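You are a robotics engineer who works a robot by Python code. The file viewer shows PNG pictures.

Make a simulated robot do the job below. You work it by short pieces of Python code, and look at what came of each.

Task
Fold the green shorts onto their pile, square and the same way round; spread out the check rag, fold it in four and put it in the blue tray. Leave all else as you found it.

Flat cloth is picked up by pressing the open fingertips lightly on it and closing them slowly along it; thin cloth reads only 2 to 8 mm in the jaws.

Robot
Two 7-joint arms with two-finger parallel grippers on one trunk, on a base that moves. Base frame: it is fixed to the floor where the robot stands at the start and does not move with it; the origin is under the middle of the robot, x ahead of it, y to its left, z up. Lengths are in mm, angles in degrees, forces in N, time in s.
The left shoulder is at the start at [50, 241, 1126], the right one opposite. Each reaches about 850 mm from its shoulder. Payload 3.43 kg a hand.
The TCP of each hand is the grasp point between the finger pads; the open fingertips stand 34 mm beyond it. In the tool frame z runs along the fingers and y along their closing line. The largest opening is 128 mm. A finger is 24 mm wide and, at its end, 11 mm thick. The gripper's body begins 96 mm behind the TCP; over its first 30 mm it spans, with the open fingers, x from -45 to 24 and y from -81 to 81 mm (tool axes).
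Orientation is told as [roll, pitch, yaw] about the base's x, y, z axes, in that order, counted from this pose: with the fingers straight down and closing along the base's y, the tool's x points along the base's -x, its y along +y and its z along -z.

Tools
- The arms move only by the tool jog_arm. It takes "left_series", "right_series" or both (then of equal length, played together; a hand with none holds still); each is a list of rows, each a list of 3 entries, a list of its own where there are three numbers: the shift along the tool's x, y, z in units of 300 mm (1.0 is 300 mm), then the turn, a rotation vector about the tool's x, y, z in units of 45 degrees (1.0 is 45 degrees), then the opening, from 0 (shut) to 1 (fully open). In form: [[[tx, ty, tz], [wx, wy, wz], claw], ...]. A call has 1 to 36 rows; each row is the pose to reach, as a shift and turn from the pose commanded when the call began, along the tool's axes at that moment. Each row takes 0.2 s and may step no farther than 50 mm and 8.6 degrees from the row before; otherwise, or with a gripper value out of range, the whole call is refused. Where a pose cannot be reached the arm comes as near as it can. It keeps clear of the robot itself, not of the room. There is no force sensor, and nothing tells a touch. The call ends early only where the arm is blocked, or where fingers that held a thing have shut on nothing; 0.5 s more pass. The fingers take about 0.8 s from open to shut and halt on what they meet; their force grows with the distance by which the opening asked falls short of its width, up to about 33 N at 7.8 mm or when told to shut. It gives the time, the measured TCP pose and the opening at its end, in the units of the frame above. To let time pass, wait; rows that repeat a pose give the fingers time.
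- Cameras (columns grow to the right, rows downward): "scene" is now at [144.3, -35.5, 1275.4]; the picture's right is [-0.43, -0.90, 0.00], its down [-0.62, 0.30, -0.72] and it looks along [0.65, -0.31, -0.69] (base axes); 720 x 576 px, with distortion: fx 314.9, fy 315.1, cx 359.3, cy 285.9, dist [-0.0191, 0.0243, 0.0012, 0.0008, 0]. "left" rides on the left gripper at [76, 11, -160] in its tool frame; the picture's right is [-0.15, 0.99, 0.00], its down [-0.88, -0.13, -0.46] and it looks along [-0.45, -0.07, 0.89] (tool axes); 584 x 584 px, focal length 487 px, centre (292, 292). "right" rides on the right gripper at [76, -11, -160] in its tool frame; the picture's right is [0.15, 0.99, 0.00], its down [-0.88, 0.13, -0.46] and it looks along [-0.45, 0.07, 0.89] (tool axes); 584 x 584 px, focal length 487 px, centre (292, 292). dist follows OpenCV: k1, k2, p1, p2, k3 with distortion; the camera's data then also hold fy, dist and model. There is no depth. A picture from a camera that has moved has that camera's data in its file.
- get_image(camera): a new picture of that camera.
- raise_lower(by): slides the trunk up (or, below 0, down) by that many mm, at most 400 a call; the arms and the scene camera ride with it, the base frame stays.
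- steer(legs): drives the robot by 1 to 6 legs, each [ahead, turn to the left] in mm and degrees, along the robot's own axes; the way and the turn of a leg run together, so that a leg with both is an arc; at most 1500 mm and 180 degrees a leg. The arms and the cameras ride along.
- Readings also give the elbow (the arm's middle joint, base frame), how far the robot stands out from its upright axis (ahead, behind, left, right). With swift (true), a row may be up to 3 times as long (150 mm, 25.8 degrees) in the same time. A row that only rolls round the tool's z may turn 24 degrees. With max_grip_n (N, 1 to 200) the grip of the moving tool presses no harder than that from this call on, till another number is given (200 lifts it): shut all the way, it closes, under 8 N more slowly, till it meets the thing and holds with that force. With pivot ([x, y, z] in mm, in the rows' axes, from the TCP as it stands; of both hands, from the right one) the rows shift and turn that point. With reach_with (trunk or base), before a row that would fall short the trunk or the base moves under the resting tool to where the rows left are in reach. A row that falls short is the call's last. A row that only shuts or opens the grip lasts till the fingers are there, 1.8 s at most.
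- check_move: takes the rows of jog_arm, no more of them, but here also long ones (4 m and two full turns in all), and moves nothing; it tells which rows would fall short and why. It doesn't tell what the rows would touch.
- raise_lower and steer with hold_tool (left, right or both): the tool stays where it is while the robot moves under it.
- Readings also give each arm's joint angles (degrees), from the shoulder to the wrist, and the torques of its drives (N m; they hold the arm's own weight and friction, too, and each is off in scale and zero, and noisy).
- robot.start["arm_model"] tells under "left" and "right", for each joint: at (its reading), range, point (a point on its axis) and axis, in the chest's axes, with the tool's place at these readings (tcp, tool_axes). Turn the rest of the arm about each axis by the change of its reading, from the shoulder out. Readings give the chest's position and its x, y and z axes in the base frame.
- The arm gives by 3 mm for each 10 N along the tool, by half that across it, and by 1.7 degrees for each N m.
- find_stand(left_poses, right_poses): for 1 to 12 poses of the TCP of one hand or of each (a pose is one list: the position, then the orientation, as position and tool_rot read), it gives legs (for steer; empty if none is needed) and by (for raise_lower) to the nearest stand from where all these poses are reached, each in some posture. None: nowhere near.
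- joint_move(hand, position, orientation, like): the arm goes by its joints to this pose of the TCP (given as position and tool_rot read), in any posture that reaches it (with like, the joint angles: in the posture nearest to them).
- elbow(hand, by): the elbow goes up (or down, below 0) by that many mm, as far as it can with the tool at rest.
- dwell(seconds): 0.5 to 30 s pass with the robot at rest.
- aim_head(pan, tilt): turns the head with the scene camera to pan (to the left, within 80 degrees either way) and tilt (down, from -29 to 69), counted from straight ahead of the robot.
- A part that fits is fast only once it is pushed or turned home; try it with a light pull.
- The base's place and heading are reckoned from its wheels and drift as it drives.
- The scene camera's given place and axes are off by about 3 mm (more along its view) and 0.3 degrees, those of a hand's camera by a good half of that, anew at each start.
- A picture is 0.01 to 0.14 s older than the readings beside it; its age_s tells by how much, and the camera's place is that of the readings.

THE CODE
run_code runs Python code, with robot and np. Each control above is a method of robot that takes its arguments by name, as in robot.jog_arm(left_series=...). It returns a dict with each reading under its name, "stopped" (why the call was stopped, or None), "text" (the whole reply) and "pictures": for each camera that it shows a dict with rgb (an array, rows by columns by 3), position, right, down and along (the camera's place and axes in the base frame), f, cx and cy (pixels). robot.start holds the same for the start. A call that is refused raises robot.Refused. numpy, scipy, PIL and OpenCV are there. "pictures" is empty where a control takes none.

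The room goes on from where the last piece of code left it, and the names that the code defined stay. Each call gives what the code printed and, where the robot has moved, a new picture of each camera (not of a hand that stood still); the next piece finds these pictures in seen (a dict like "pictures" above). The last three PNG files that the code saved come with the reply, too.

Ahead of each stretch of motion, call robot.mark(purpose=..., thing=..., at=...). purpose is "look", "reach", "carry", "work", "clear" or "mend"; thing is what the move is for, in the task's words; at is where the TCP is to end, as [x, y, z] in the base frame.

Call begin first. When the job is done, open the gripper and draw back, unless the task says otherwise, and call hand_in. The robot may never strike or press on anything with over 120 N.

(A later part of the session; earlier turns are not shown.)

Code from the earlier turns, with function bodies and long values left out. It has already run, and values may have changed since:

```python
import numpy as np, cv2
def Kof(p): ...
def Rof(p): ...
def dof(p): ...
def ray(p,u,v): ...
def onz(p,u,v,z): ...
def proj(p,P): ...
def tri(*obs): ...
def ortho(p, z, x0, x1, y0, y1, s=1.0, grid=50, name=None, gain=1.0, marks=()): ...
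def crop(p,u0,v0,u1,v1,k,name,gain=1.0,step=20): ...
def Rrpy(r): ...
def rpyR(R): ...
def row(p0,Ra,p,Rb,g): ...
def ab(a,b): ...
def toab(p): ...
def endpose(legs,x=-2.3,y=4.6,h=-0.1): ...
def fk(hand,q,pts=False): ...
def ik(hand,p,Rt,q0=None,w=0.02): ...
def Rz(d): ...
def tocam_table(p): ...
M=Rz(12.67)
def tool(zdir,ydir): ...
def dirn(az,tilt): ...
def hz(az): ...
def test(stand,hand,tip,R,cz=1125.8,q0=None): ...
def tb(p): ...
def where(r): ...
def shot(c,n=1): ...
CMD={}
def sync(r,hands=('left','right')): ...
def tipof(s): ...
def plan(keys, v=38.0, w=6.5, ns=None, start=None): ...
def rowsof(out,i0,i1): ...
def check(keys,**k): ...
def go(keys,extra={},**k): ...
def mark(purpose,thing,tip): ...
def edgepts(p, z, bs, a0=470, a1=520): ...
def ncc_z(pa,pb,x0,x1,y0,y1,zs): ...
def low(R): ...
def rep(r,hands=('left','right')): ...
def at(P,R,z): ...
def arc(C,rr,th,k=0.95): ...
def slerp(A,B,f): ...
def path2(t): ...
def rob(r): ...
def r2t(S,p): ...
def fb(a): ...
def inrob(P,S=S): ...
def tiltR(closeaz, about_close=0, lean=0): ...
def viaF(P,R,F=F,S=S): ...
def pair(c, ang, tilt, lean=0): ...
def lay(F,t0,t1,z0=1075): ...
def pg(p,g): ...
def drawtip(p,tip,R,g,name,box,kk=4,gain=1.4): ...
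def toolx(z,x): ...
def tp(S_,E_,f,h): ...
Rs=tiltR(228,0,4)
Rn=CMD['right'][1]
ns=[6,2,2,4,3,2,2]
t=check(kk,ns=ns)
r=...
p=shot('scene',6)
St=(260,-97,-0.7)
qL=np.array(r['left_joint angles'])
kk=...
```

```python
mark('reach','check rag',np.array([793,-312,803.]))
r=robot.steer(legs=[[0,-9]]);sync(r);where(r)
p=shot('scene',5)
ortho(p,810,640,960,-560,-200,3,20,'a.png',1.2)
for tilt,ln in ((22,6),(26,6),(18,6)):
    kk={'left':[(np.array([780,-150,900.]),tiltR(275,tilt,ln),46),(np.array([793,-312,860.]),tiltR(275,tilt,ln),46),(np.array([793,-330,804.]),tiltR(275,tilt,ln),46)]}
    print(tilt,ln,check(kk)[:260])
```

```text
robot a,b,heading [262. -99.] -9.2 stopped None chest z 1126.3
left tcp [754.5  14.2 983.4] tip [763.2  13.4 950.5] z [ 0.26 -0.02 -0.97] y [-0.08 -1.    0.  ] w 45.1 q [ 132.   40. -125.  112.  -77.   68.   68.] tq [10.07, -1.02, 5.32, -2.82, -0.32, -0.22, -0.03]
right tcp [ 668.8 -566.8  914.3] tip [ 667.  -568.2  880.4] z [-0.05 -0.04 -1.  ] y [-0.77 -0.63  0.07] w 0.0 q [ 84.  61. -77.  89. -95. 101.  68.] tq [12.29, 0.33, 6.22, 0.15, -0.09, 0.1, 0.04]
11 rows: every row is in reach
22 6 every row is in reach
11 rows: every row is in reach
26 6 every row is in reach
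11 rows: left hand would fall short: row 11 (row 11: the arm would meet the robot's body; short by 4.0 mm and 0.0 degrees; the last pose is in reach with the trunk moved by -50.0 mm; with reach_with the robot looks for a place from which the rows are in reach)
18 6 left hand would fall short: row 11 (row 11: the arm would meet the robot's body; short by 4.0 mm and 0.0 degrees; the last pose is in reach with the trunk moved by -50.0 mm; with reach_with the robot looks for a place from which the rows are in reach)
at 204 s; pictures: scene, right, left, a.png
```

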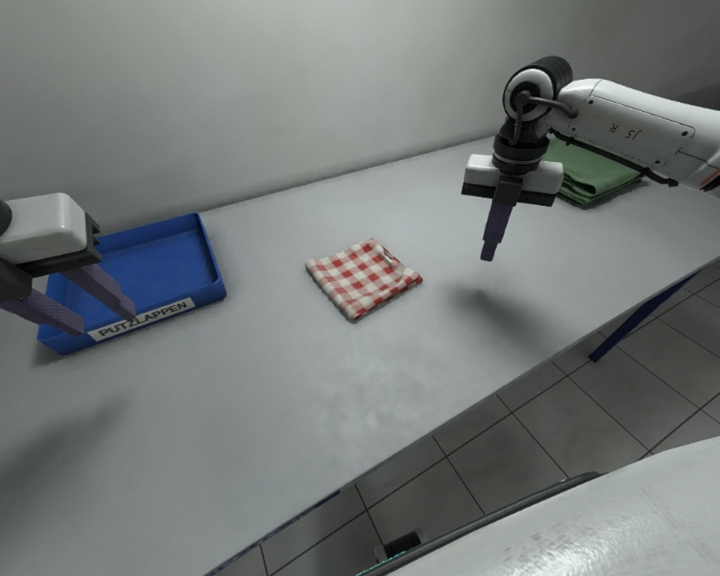

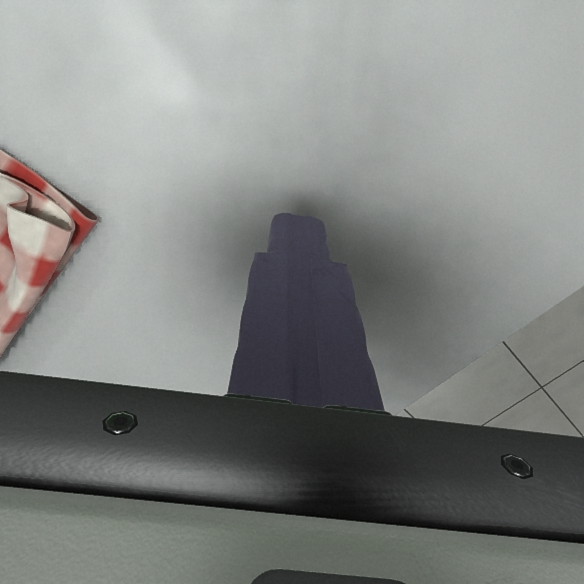

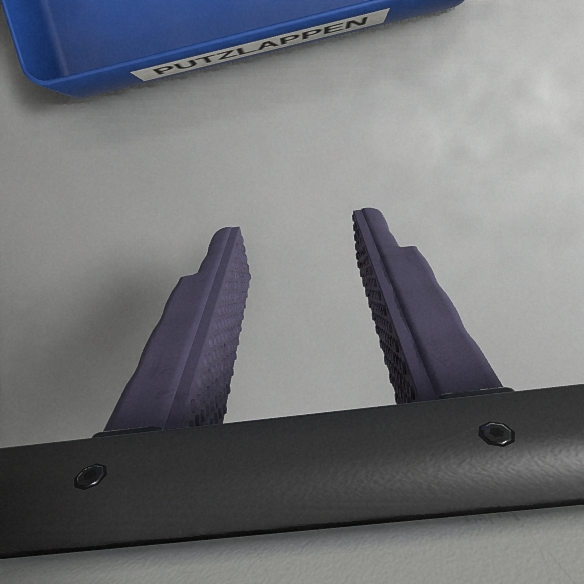

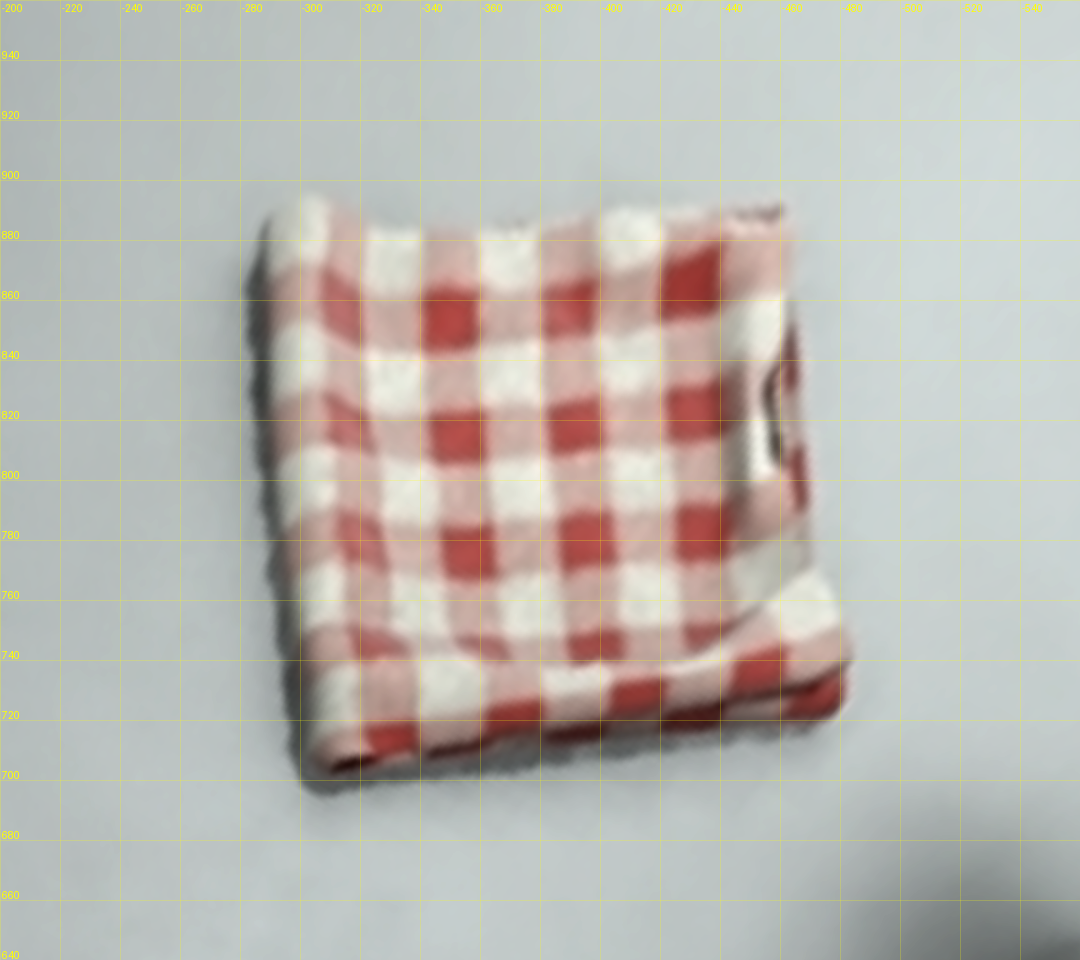

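```python
RG=tiltR(275,23,6)
kk={'left':[(np.array([785,-170,905.]),slerp(CMD['left'][1],RG,0.6),48),(np.array([797,-306,850.]),RG,48)]}
t=check(kk,ns=[5,5]);print(t[:200])
if 'every row' in t:
    mark('reach','check rag',np.array([799,-310,805.]))
    r=go(kk,ns=[5,5]);where(r)
    pl=shot('left',4)
    ortho(pl,810,690,910,-440,-240,4.5,20,'a.png',1.3)
```

```text
10 rows: every row is in reach
every row is in reach
robot a,b,heading [262. -99.] -9.3 stopped None chest z 1126.8
left tcp [ 782.8 -304.3  881.2] tip [ 796.2 -306.3  850. ] z [ 0.39 -0.06 -0.92] y [ 0.05 -0.99  0.09] w 48.0 q [ 105.  -16. -119.   62.  -85.   63.   92.] tq [13.12, 2.73, 3.81, -3.24, -0.56, -0.15, 0.01]
right tcp [ 668.7 -567.   914.4] tip [ 666.9 -568.5  880.5] z [-0.05 -0.04 -1.  ] y [-0.77 -0.63  0.07] w 0.0 q [ 84.  61. -77.  89. -95. 101.  68.] tq [11.26, 1.24, 6.56, 0.28, 0.07, -0.03, -0.03]
at 206 s; pictures: scene, left, a.png
```

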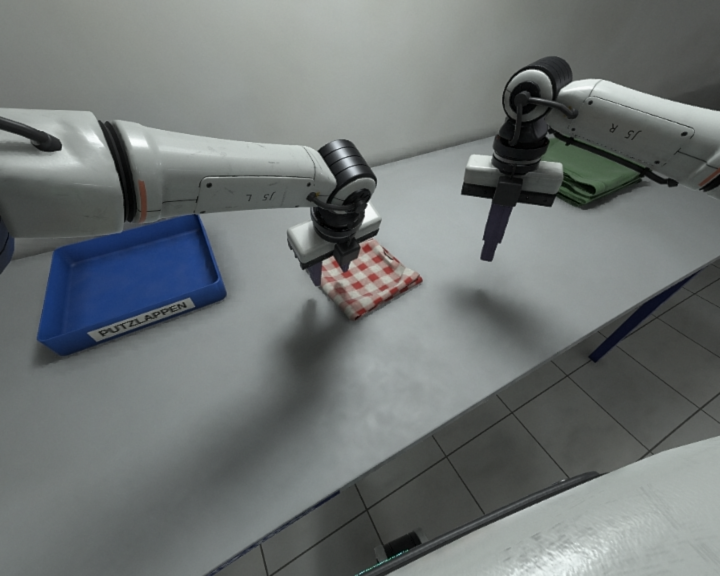

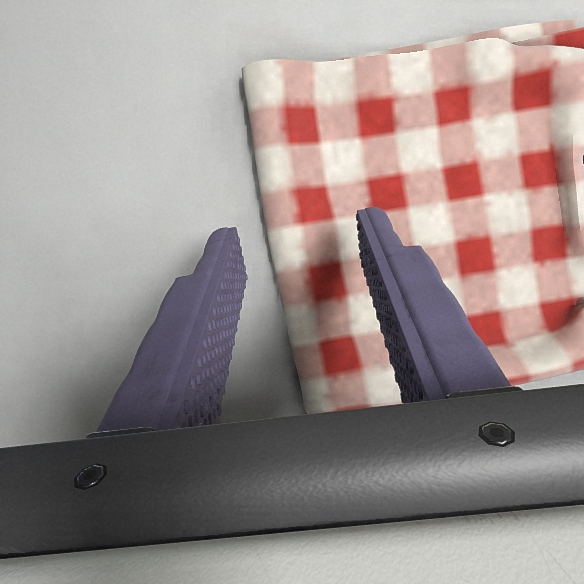

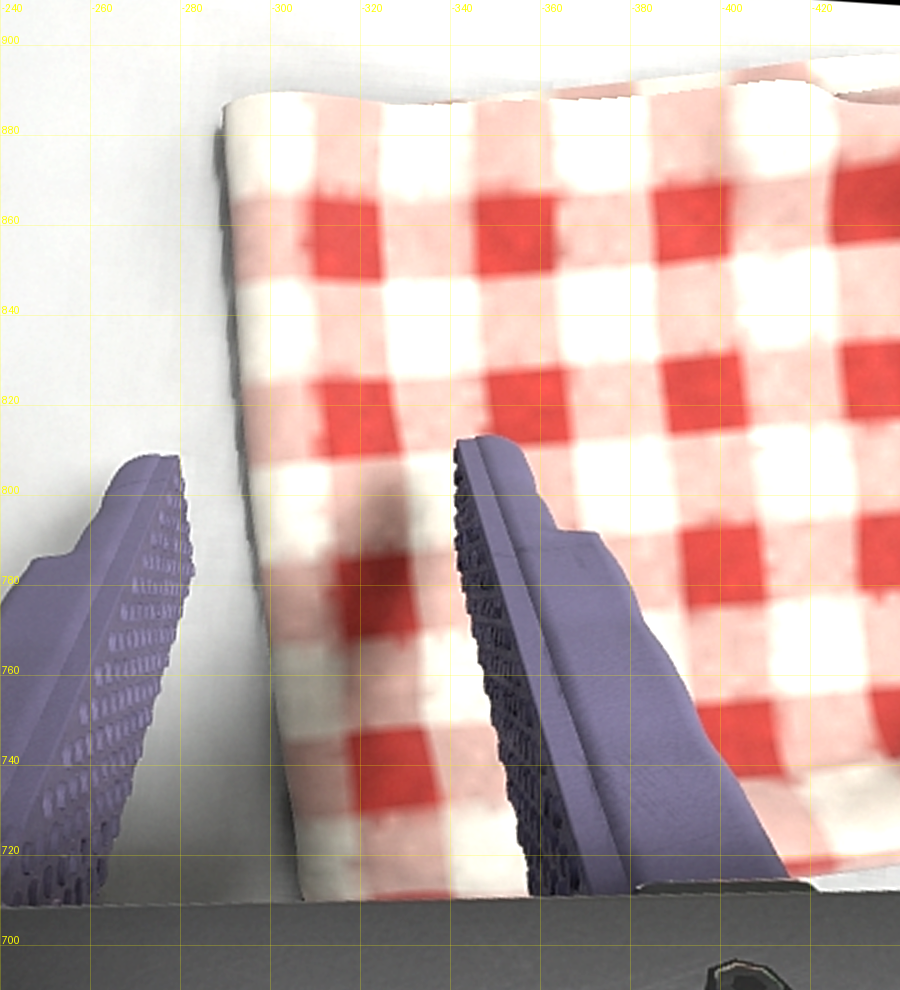

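```python
P3=np.array([799,-313.5,806.2]);yv=hz(275)
kk={'left':[(P3+[0,1,18],RG,48),(P3,RG,48)]}
r=go(kk,ns=[2,3]);rep(r,('left',))
d=(M@np.array(r['left_position'])+34*(M@Rrpy(r['left_tool_rot']))[:,2]-tipof('left'))
print(d)
pl=shot('left',2)
crop(pl,150,100,450,400,3,'a.png',1.3,20)
```

```text
left cmd low z 801.5 meas-cmd [-0.7 -0.2  1.2] w 48.0 tq [11.62, 2.08, 4.18, -2.59, -0.37, 0.02, -0.05]
[-0.72454663 -0.19886645  1.1648639 ]
at 207 s; pictures: scene, left, a.png
```

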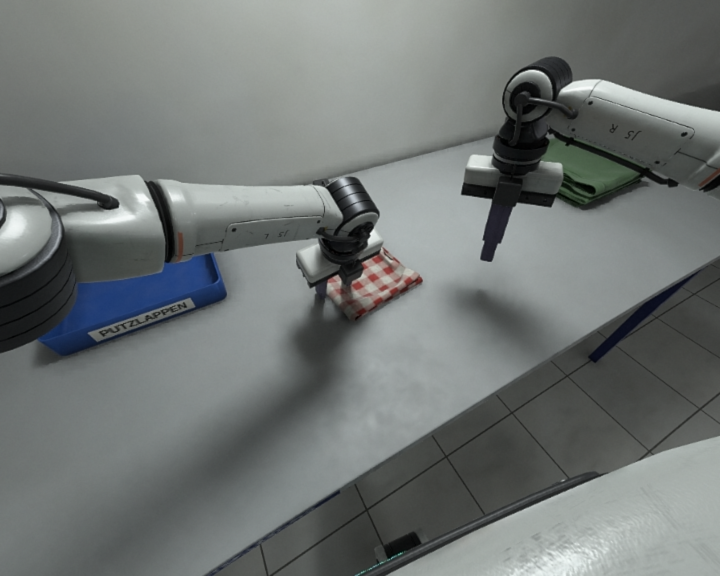

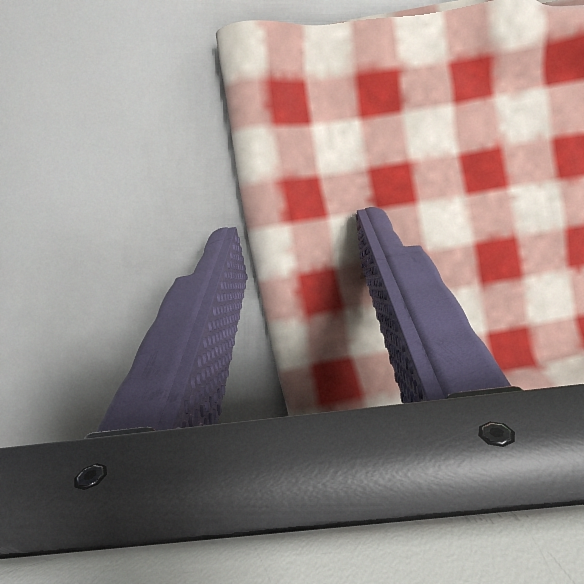

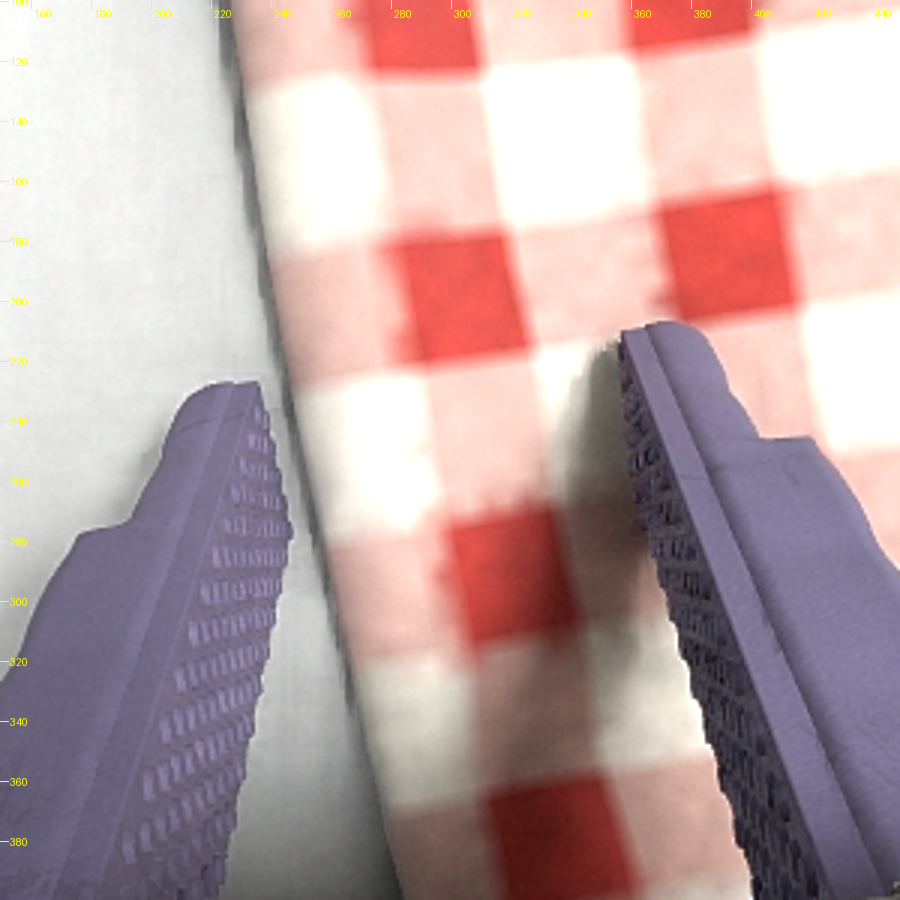

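```python
mark('work','check rag',P3+yv*16)
Pc=P3+yv*16+[0,0,-2.0]
kk={'left':[(P3+yv*1.5+[0,0,-1.0],RG,44),(P3+yv*14+[0,0,-1.8],RG,16),(Pc,RG,0),(Pc,RG,0)]}
r=go(kk,ns=[1,7,2,2]);rep(r,('left',));print(r['stopped'])
pl=shot('left',3);p=shot('scene',3)
crop(pl,150,0,450,400,2.5,'a.png',1.2,20)
crop(p,290,225,430,335,8,'b.png',1.4,10)
```

```text
left cmd low z 799.5 meas-cmd [-0.1 -0.1  3. ] w 3.5 tq [10.21, -1.02, 3.62, -0.01, 0.05, -0.21, -0.04]
None
Traceback (most recent call last):
  File "code98", line 6, in <module>
    crop(pl,150,0,450,400,2.5,'a.png',1.2,20)
    ~~~~^^^^^^^^^^^^^^^^^^^^^^^^^^^^^^^^^^^^^
TypeError: 'float' object cannot be interpreted as an integer
at 211 s; pictures: scene, left
```

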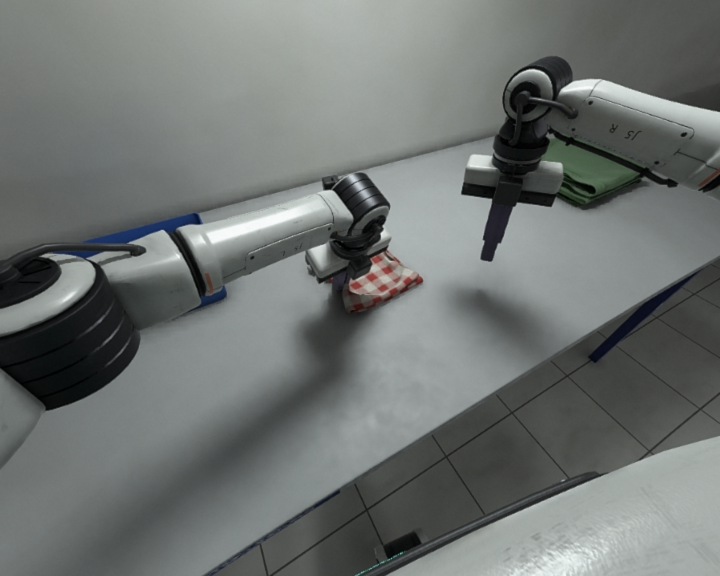

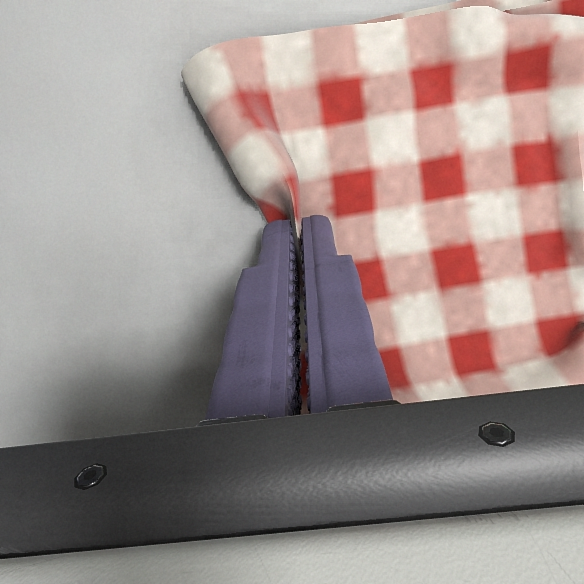

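```python
crop(pl,160,20,420,300,4,'a.png',1.1,20)
crop(p,290,225,430,335,8,'b.png',1.4,10)
pr=shot('right',3);crop(pr,0,0,300,400,2,'c.png',1.2,20)
```

```text
at 211 s; pictures: a.png, b.png, c.png
```

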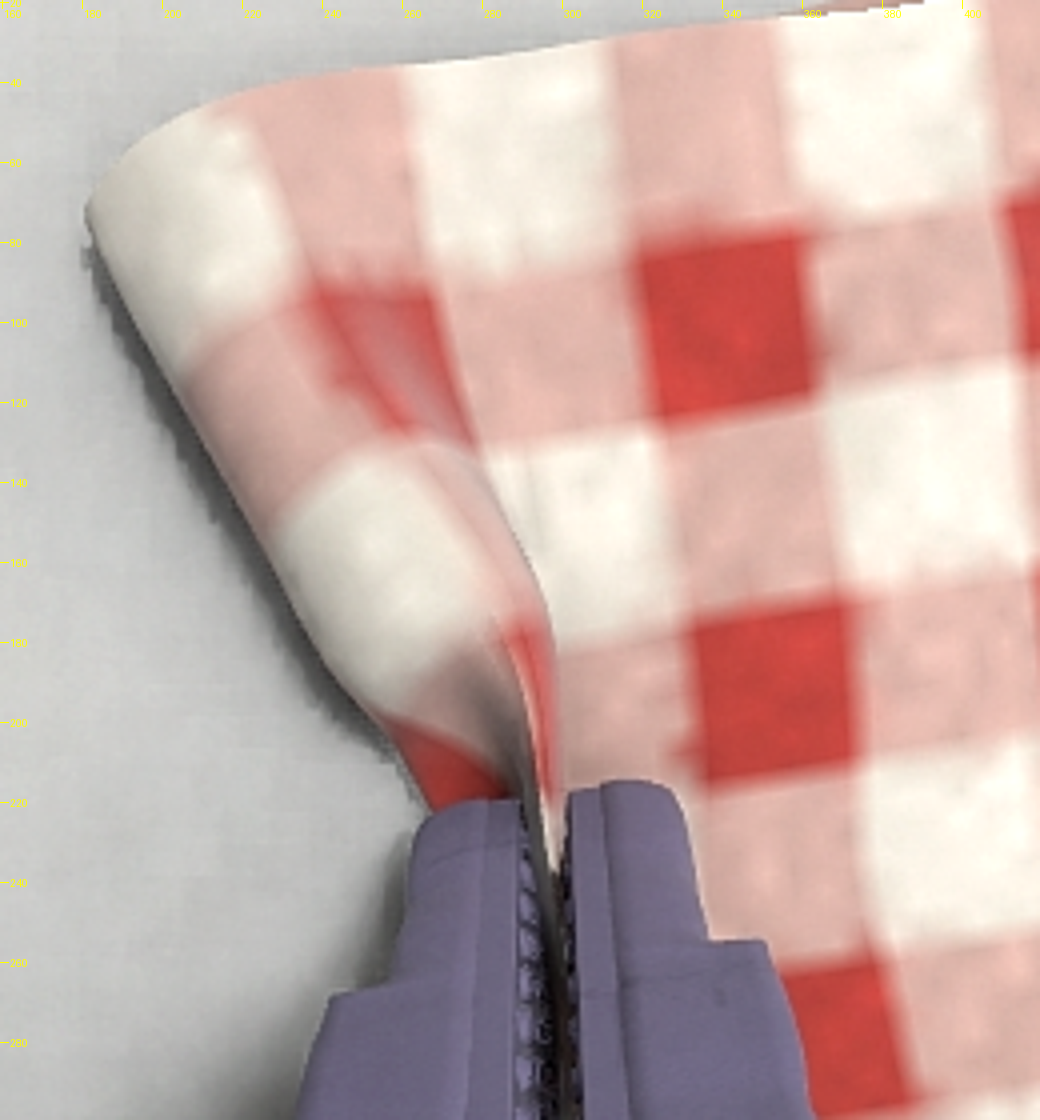

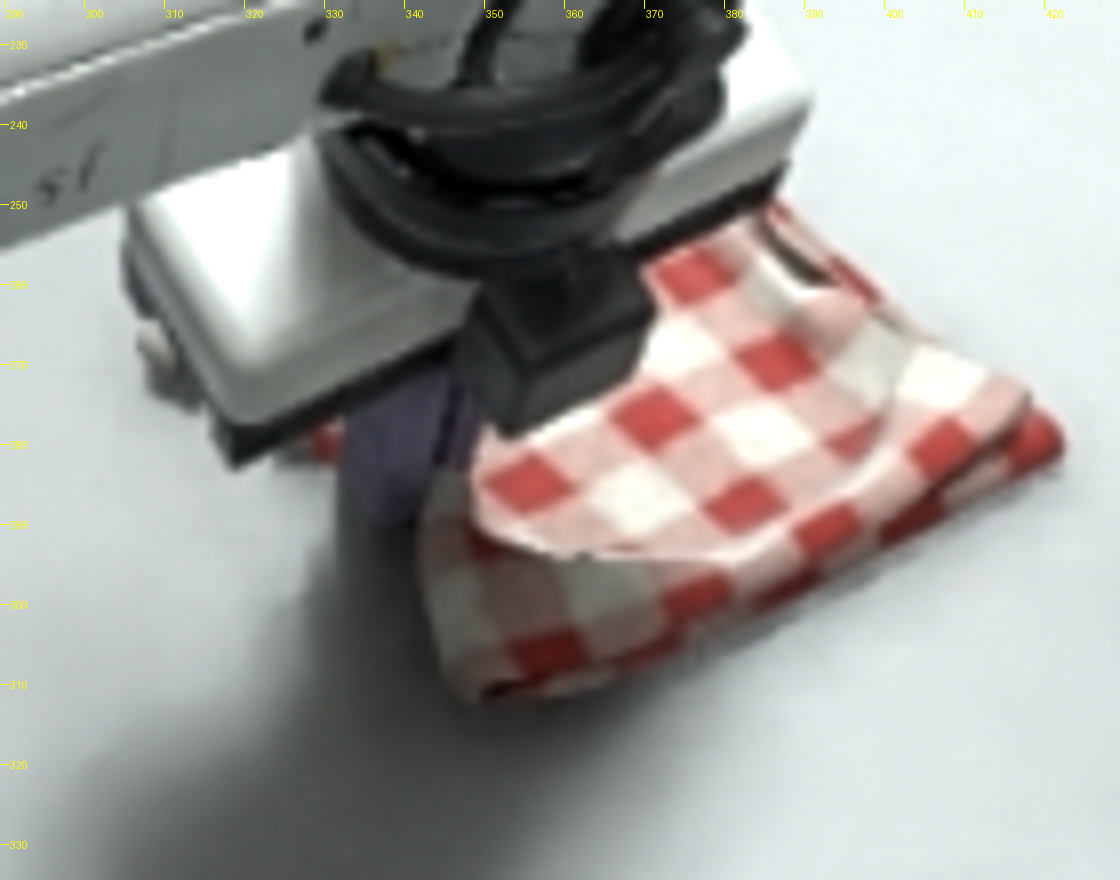

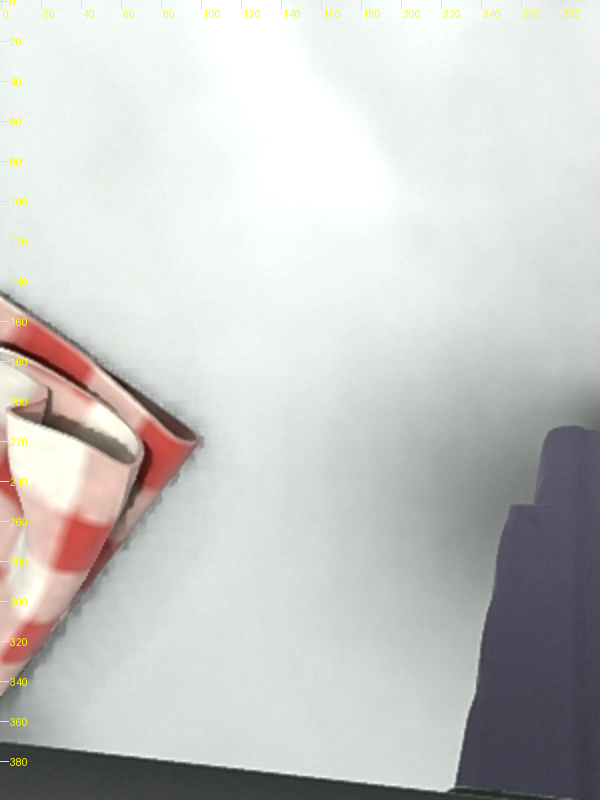

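```python
def RT(ln,tilt=25,az=269.5): return tiltR(az,tilt,ln)
P0=tipof('left').copy();print(P0)
up={'left':[(P0+[1,-4,30],tiltR(275,23,8),0),(P0+[3,-18,95],tiltR(275,23,13),0),(P0+[12,-20,180],tiltR(275,23,13),0),(np.array([850,-300,1055.]),RT(10,24,273),0)]}
full={'left':up['left']+[(np.array([975,-130,1060.]),RT(12),0),(np.array([1008,-70,1020.]),RT(10),0),(np.array([1008,-20,955.]),RT(12),0),(np.array([1008,-80,950.]),RT(12),0),(np.array([1008,0,880.]),RT(15),0),(np.array([1008,65,815.]),RT(15),0)]}
print(check(full)[:500])
```

```text
[ 800.39449188 -329.43911517  804.2       ]
25 rows: every row is in reach
every row is in reach
at 211 s; pictures: scene
```

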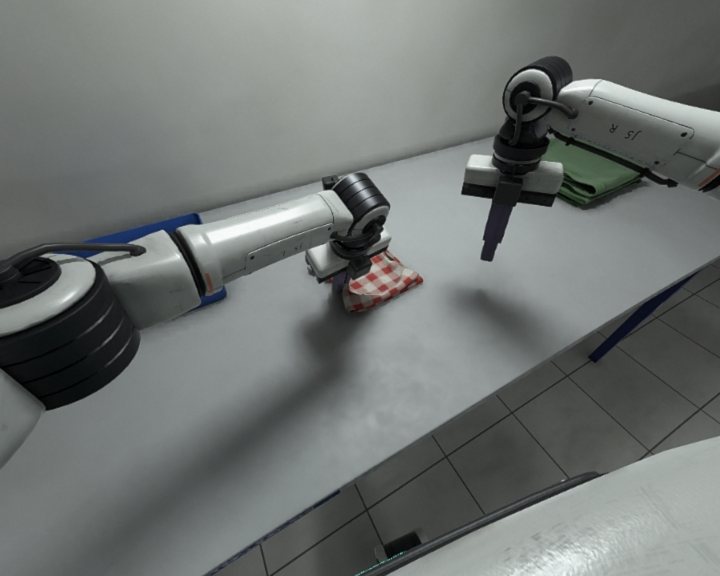

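```python
mark('carry','check rag',np.array([1008,65,815.]))
kk={'left':[(P0+[1,-5,30],tiltR(275,23,8),0),(P0+[4,-32,100],tiltR(275,23,15),0)]}
t=check(kk,ns=[2,3]);print(t[:200])
if 'every row' in t:
    r=go(kk,ns=[2,3]);where(r)
    p=shot('scene',4);crop(p,280,190,440,335,7,'a.png',1.4,10)
```

```text
5 rows: every row is in reach
every row is in reach
robot a,b,heading [262. -99.] -9.3 stopped None chest z 1126.4
left tcp [ 791.1 -354.8  934.5] tip [ 804.6 -361.8  904.1] z [ 0.4  -0.2  -0.89] y [-0.01 -0.98  0.22] w 3.5 q [  91.  -15.  -88.   54. -112.   76.   83.] tq [13.24, 0.73, 5.07, -0.08, -0.57, -0.46, 0.01]
right tcp [ 668.7 -567.2  914.3] tip [ 666.9 -568.6  880.4] z [-0.05 -0.04 -1.  ] y [-0.77 -0.63  0.07] w 0.0 q [ 83.  61. -77.  89. -95. 101.  68.] tq [11.7, 0.8, 6.49, 0.41, 0.02, 0.01, -0.01]
at 213 s; pictures: scene, left, a.png
```

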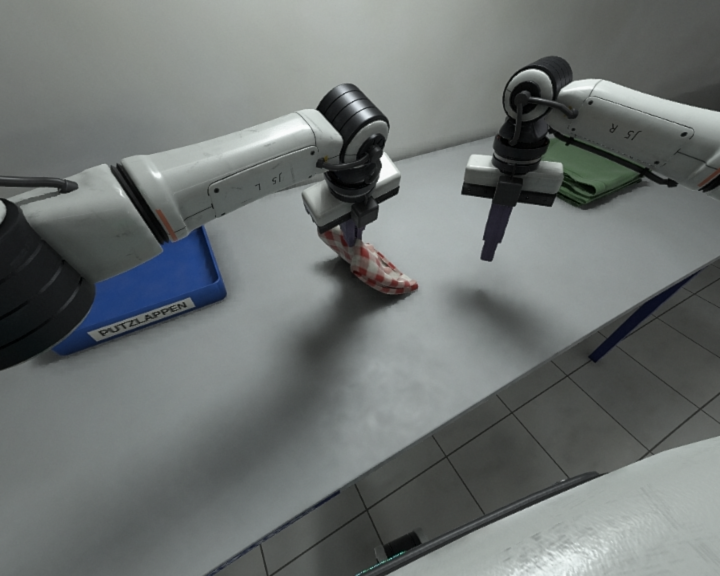

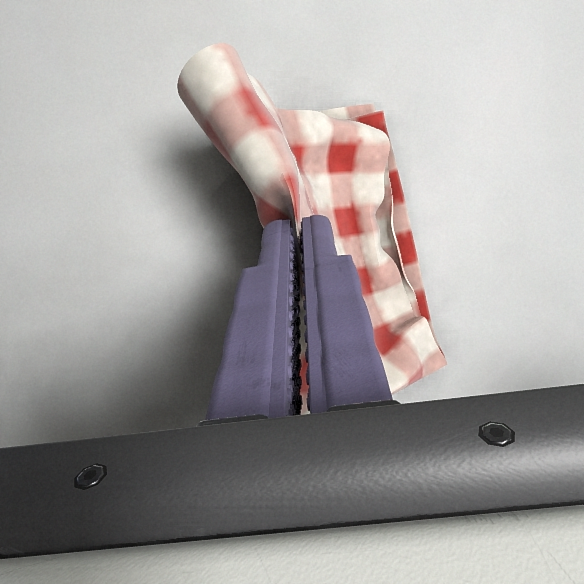

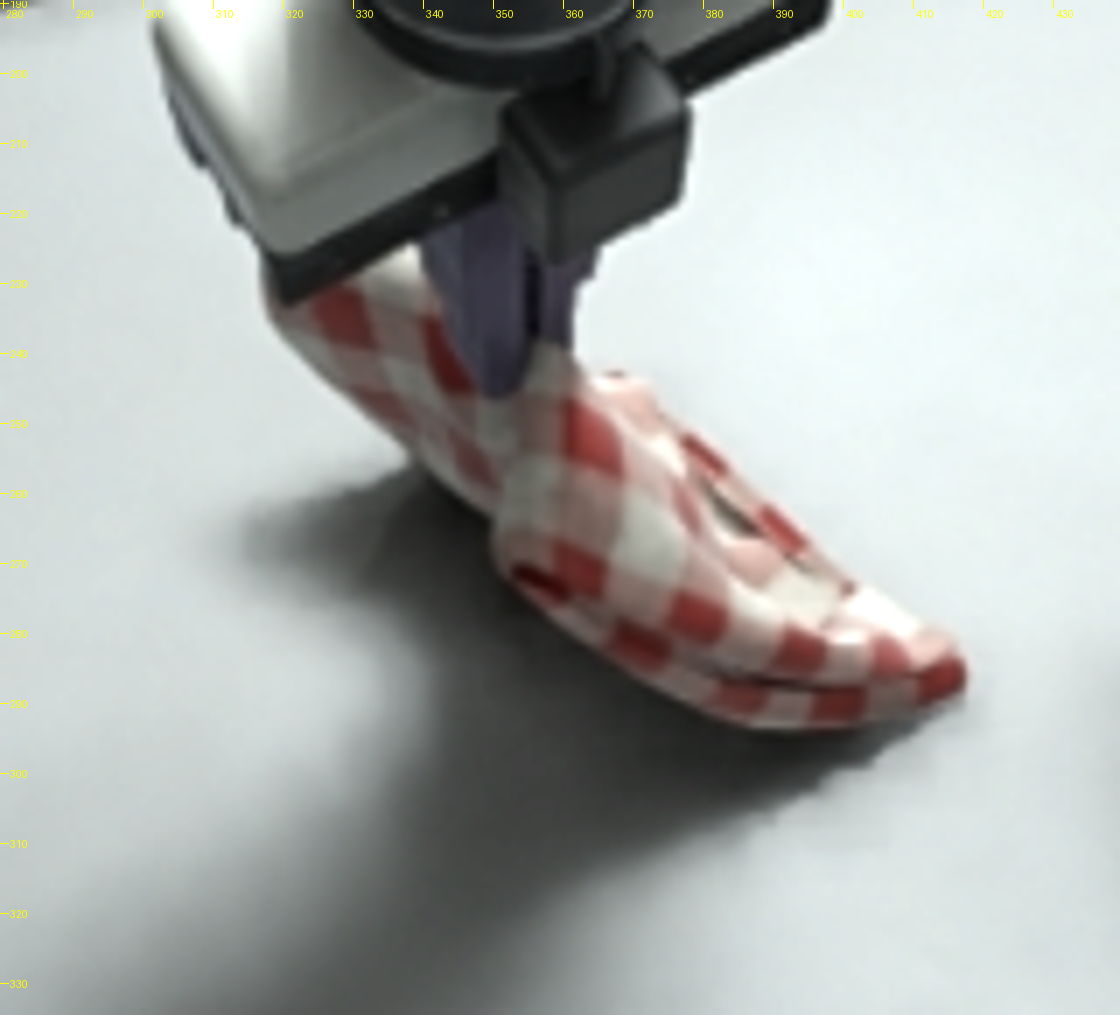

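```python
kk={'left':[(np.array([810,-375,975.]),tiltR(275,23,16),0),(np.array([850,-320,1050.]),RT(14,24,273),0),(np.array([940,-195,1060.]),RT(14,25,271),0)]}
t=check(kk,ns=[3,3,5]);print(t[:200])
if 'every row' in t:
    r=go(kk,ns=[3,3,5]);where(r)
    p=shot('scene',4);u,v=proj(p,np.array([tipof('left')]))[0];print(u,v)
    crop(p,int(u)-80,int(v)-40,int(u)+80,int(v)+130,6,'a.png',1.4,10)
```

```text
11 rows: left hand would fall short: row 2, 3, 4 (row 2: the arm would meet the robot's body; short by 19.0 mm and 0.0 degrees; another posture of the arm reaches the last pose; with reach_with the robot looks for a place from which the rows are in reach)
left hand would fall short: row 2, 3, 4 (row 2: the arm would meet the robot's body; short by 19.0 mm and 0.0 degrees; another posture of the arm reaches the last pose; with reach_with the robot looks
at 213 s; pictures: scene
```

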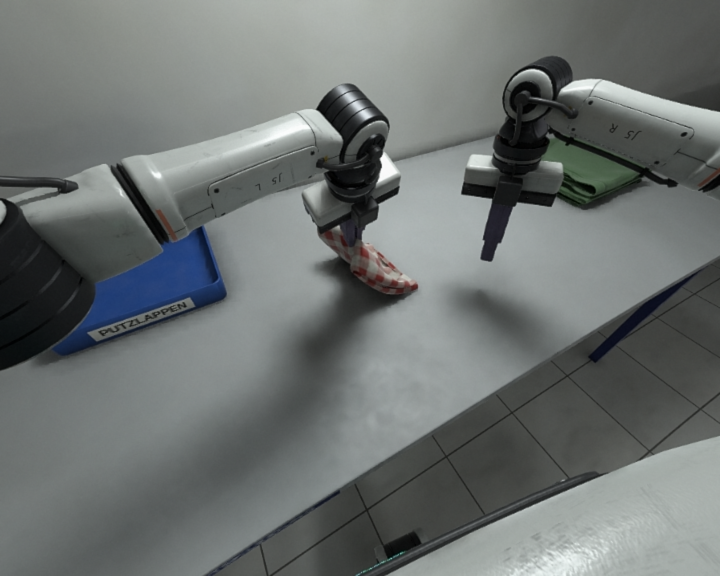

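```python
kk={'left':[(np.array([812,-355,975.]),tiltR(275,23,18),0),(np.array([850,-305,1050.]),RT(16,24,273),0),(np.array([940,-195,1060.]),RT(16,25,271),0)]}
t=check(kk,ns=[3,3,5]);print(t[:200])
if 'every row' in t:
    r=go(kk,ns=[3,3,5]);where(r)
    p=shot('scene',4);u,v=proj(p,np.array([tipof('left')]))[0];print(u,v)
    crop(p,int(u)-80,int(v)-40,int(u)+80,int(v)+130,6,'a.png',1.4,10)
```

```text
11 rows: every row is in reach
every row is in reach
robot a,b,heading [262. -99.] -9.3 stopped None chest z 1126.4
left tcp [ 925.6 -186.8 1089.3] tip [ 939.7 -195.2 1059.5] z [ 0.41 -0.25 -0.88] y [-0.09 -0.97  0.23] w 3.2 q [ 103.    5.  -77.   48. -101.   82.   51.] tq [16.15, 0.92, 4.36, 0.12, -0.36, -0.52, -0.04]
right tcp [ 668.5 -567.4  914.2] tip [ 666.7 -568.8  880.3] z [-0.05 -0.04 -1.  ] y [-0.77 -0.63  0.07] w 0.0 q [ 83.  61. -77.  89. -95. 101.  68.] tq [11.83, 0.49, 6.42, 0.39, -0.02, 0.06, 0.01]
216.01890406736825 146.61970412364997
at 216 s; pictures: scene, left, a.png
```

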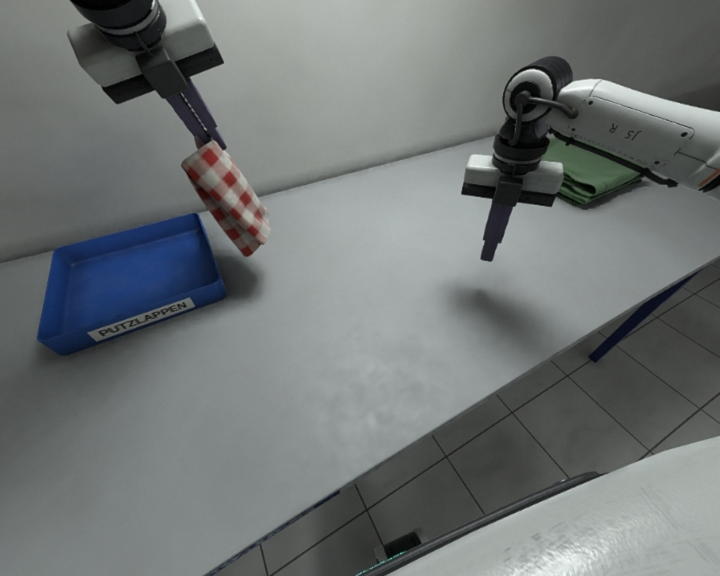

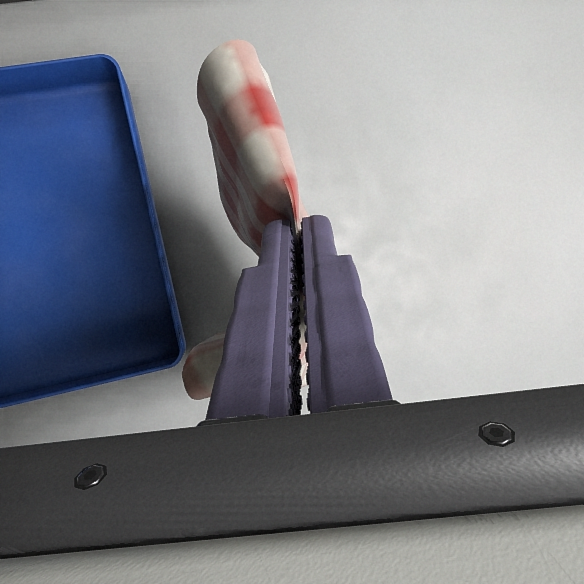

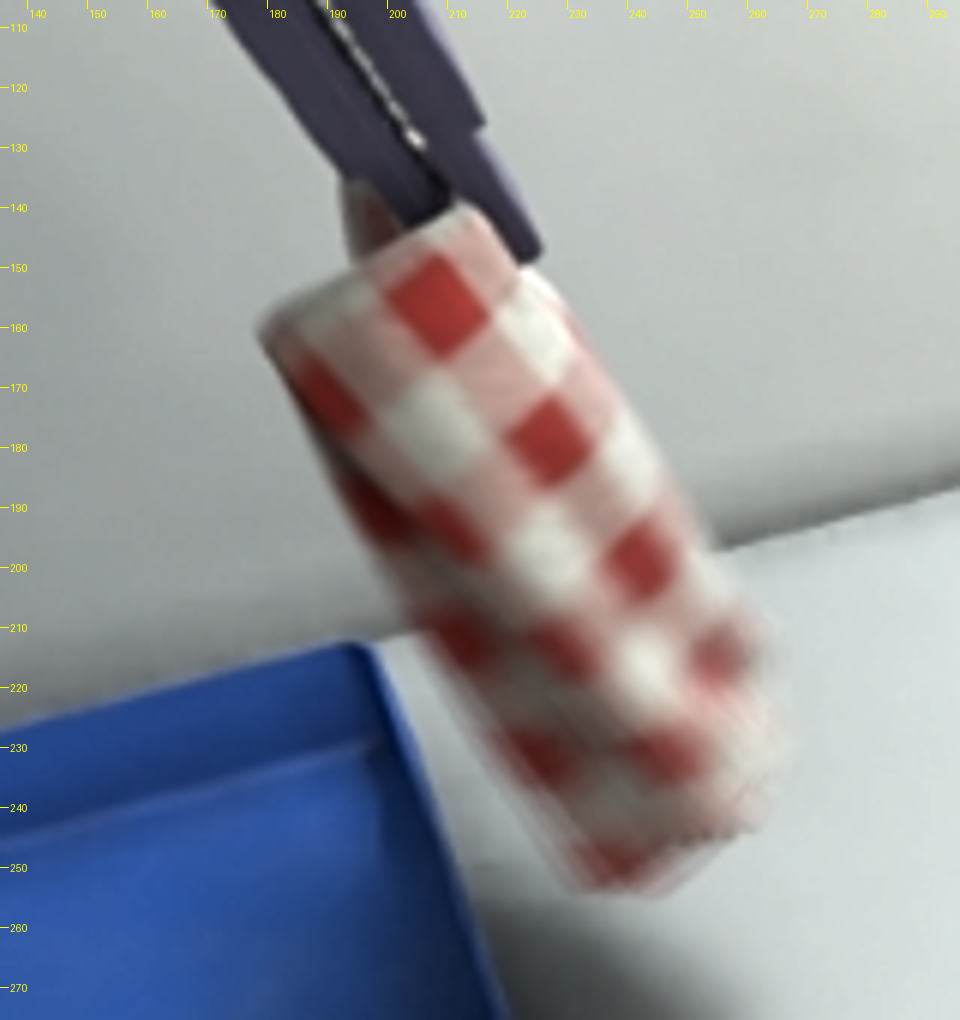

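```python
p=shot('scene',1);pl=shot('left',3)
u,v=216,146
crop(p,int(u)-80,int(v)-40,int(u)+80,int(v)+130,6,'a.png',1.4,10)
print('near top corner',tri((pl,186,385),(p,179,161)))
print('far top corner',tri((pl,205,55),(p,193,136)))
for z in (870,880,890,900): print(z,onz(p,240,253,z))
ortho(pl,848,840,1200,-300,60,2.5,20,'b.png',1.3)
```

```text
near top corner (array([ 893.99541387, -138.75058844, 1068.95981725]), [1.4321274801001564, 1.4321274801001407])
far top corner (array([1027.38128688, -174.57526056, 1051.13310513]), [3.2356478242424394, 3.23564782424241])
870 [ 911.64870608 -172.72197029  870.        ]
880 [ 898.81857382 -172.12321349  880.        ]
890 [ 885.98844155 -171.52445668  890.        ]
900 [ 873.15830929 -170.92569988  900.        ]
at 218 s; pictures: a.png, b.png
```

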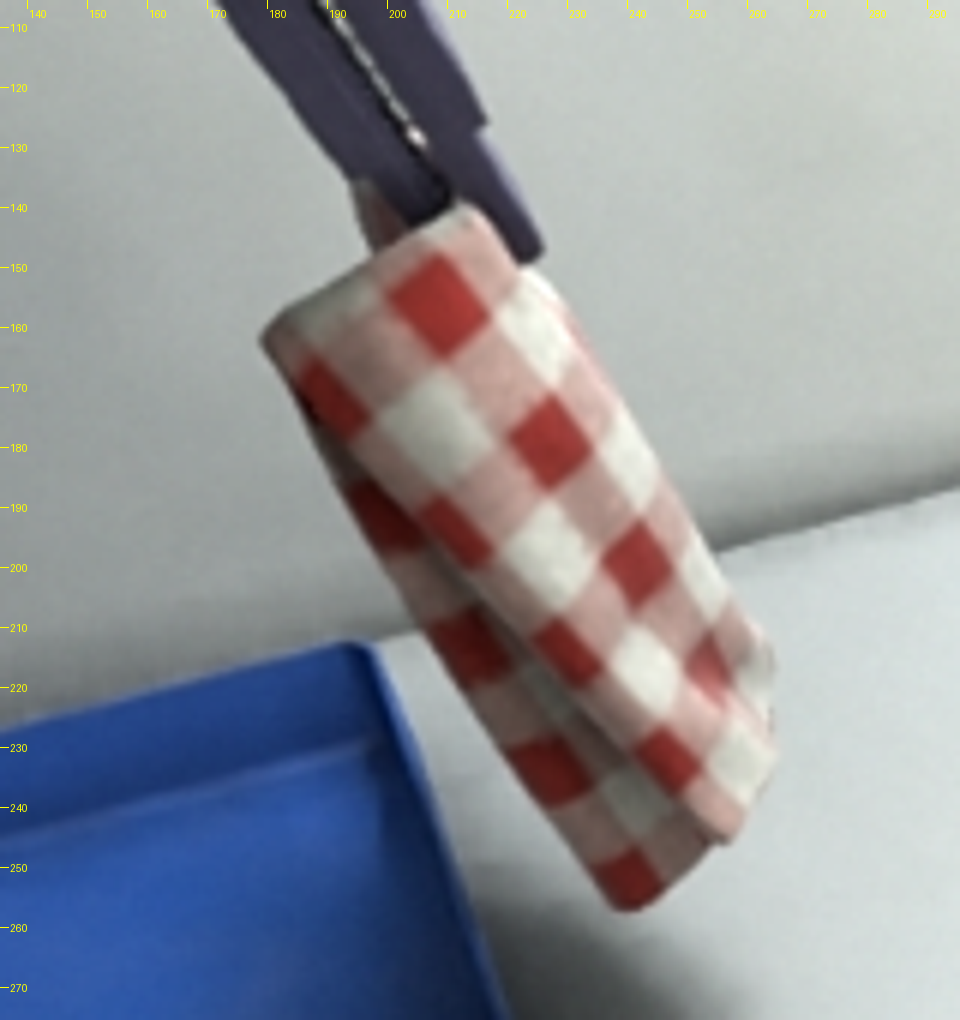

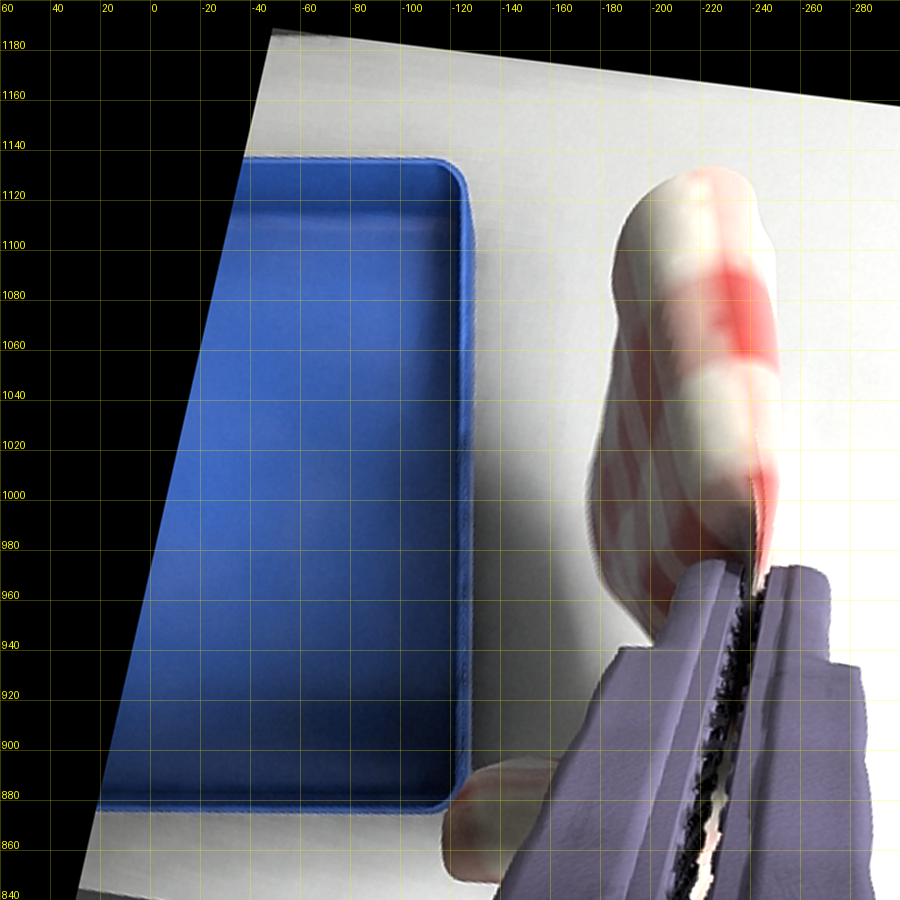

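```python
kk={'left':[(np.array([990,-105,1050.]),RT(16,25,273),0),(np.array([1004,-70,1010.]),RT(17,25,274),0),(np.array([1005,-55,978.]),RT(19,25,274),0),
 (np.array([1005,-10,945.]),RT(21,25,273),0),(np.array([1005,36,897.]),RT(20,24,272),0)]}
ns=[4,3,2,3,3]
t=check(kk,ns=ns);print(t[:200])
if 'every row' in t:
    r=go(kk,ns=ns);where(r)
    p=shot('scene',3);pl=shot('left',3)
    crop(p,30,170,240,365,5,'a.png',1.5,10)
    ortho(pl,808,860,1160,-140,180,3,20,'b.png',1.3)
```

```text
15 rows: every row is in reach
every row is in reach
robot a,b,heading [262. -99.] -9.3 stopped None chest z 1126.5
left tcp [991.6  46.2 926.8] tip [1005.1   36.1  897.3] z [ 0.4  -0.3  -0.87] y [-0.09 -0.95  0.29] w 3.2 q [ 83.  36. -75.  59. -97.  67.  29.] tq [15.39, 0.67, 5.26, 0.31, -0.03, -0.53, -0.03]
right tcp [ 668.6 -567.4  914.2] tip [ 666.8 -568.7  880.3] z [-0.05 -0.04 -1.  ] y [-0.77 -0.63  0.07] w 0.0 q [ 83.  61. -77.  89. -95. 101.  68.] tq [11.83, 0.5, 6.48, 0.41, 0.0, 0.04, 0.01]
at 223 s; pictures: scene, left, a.png, b.png
```

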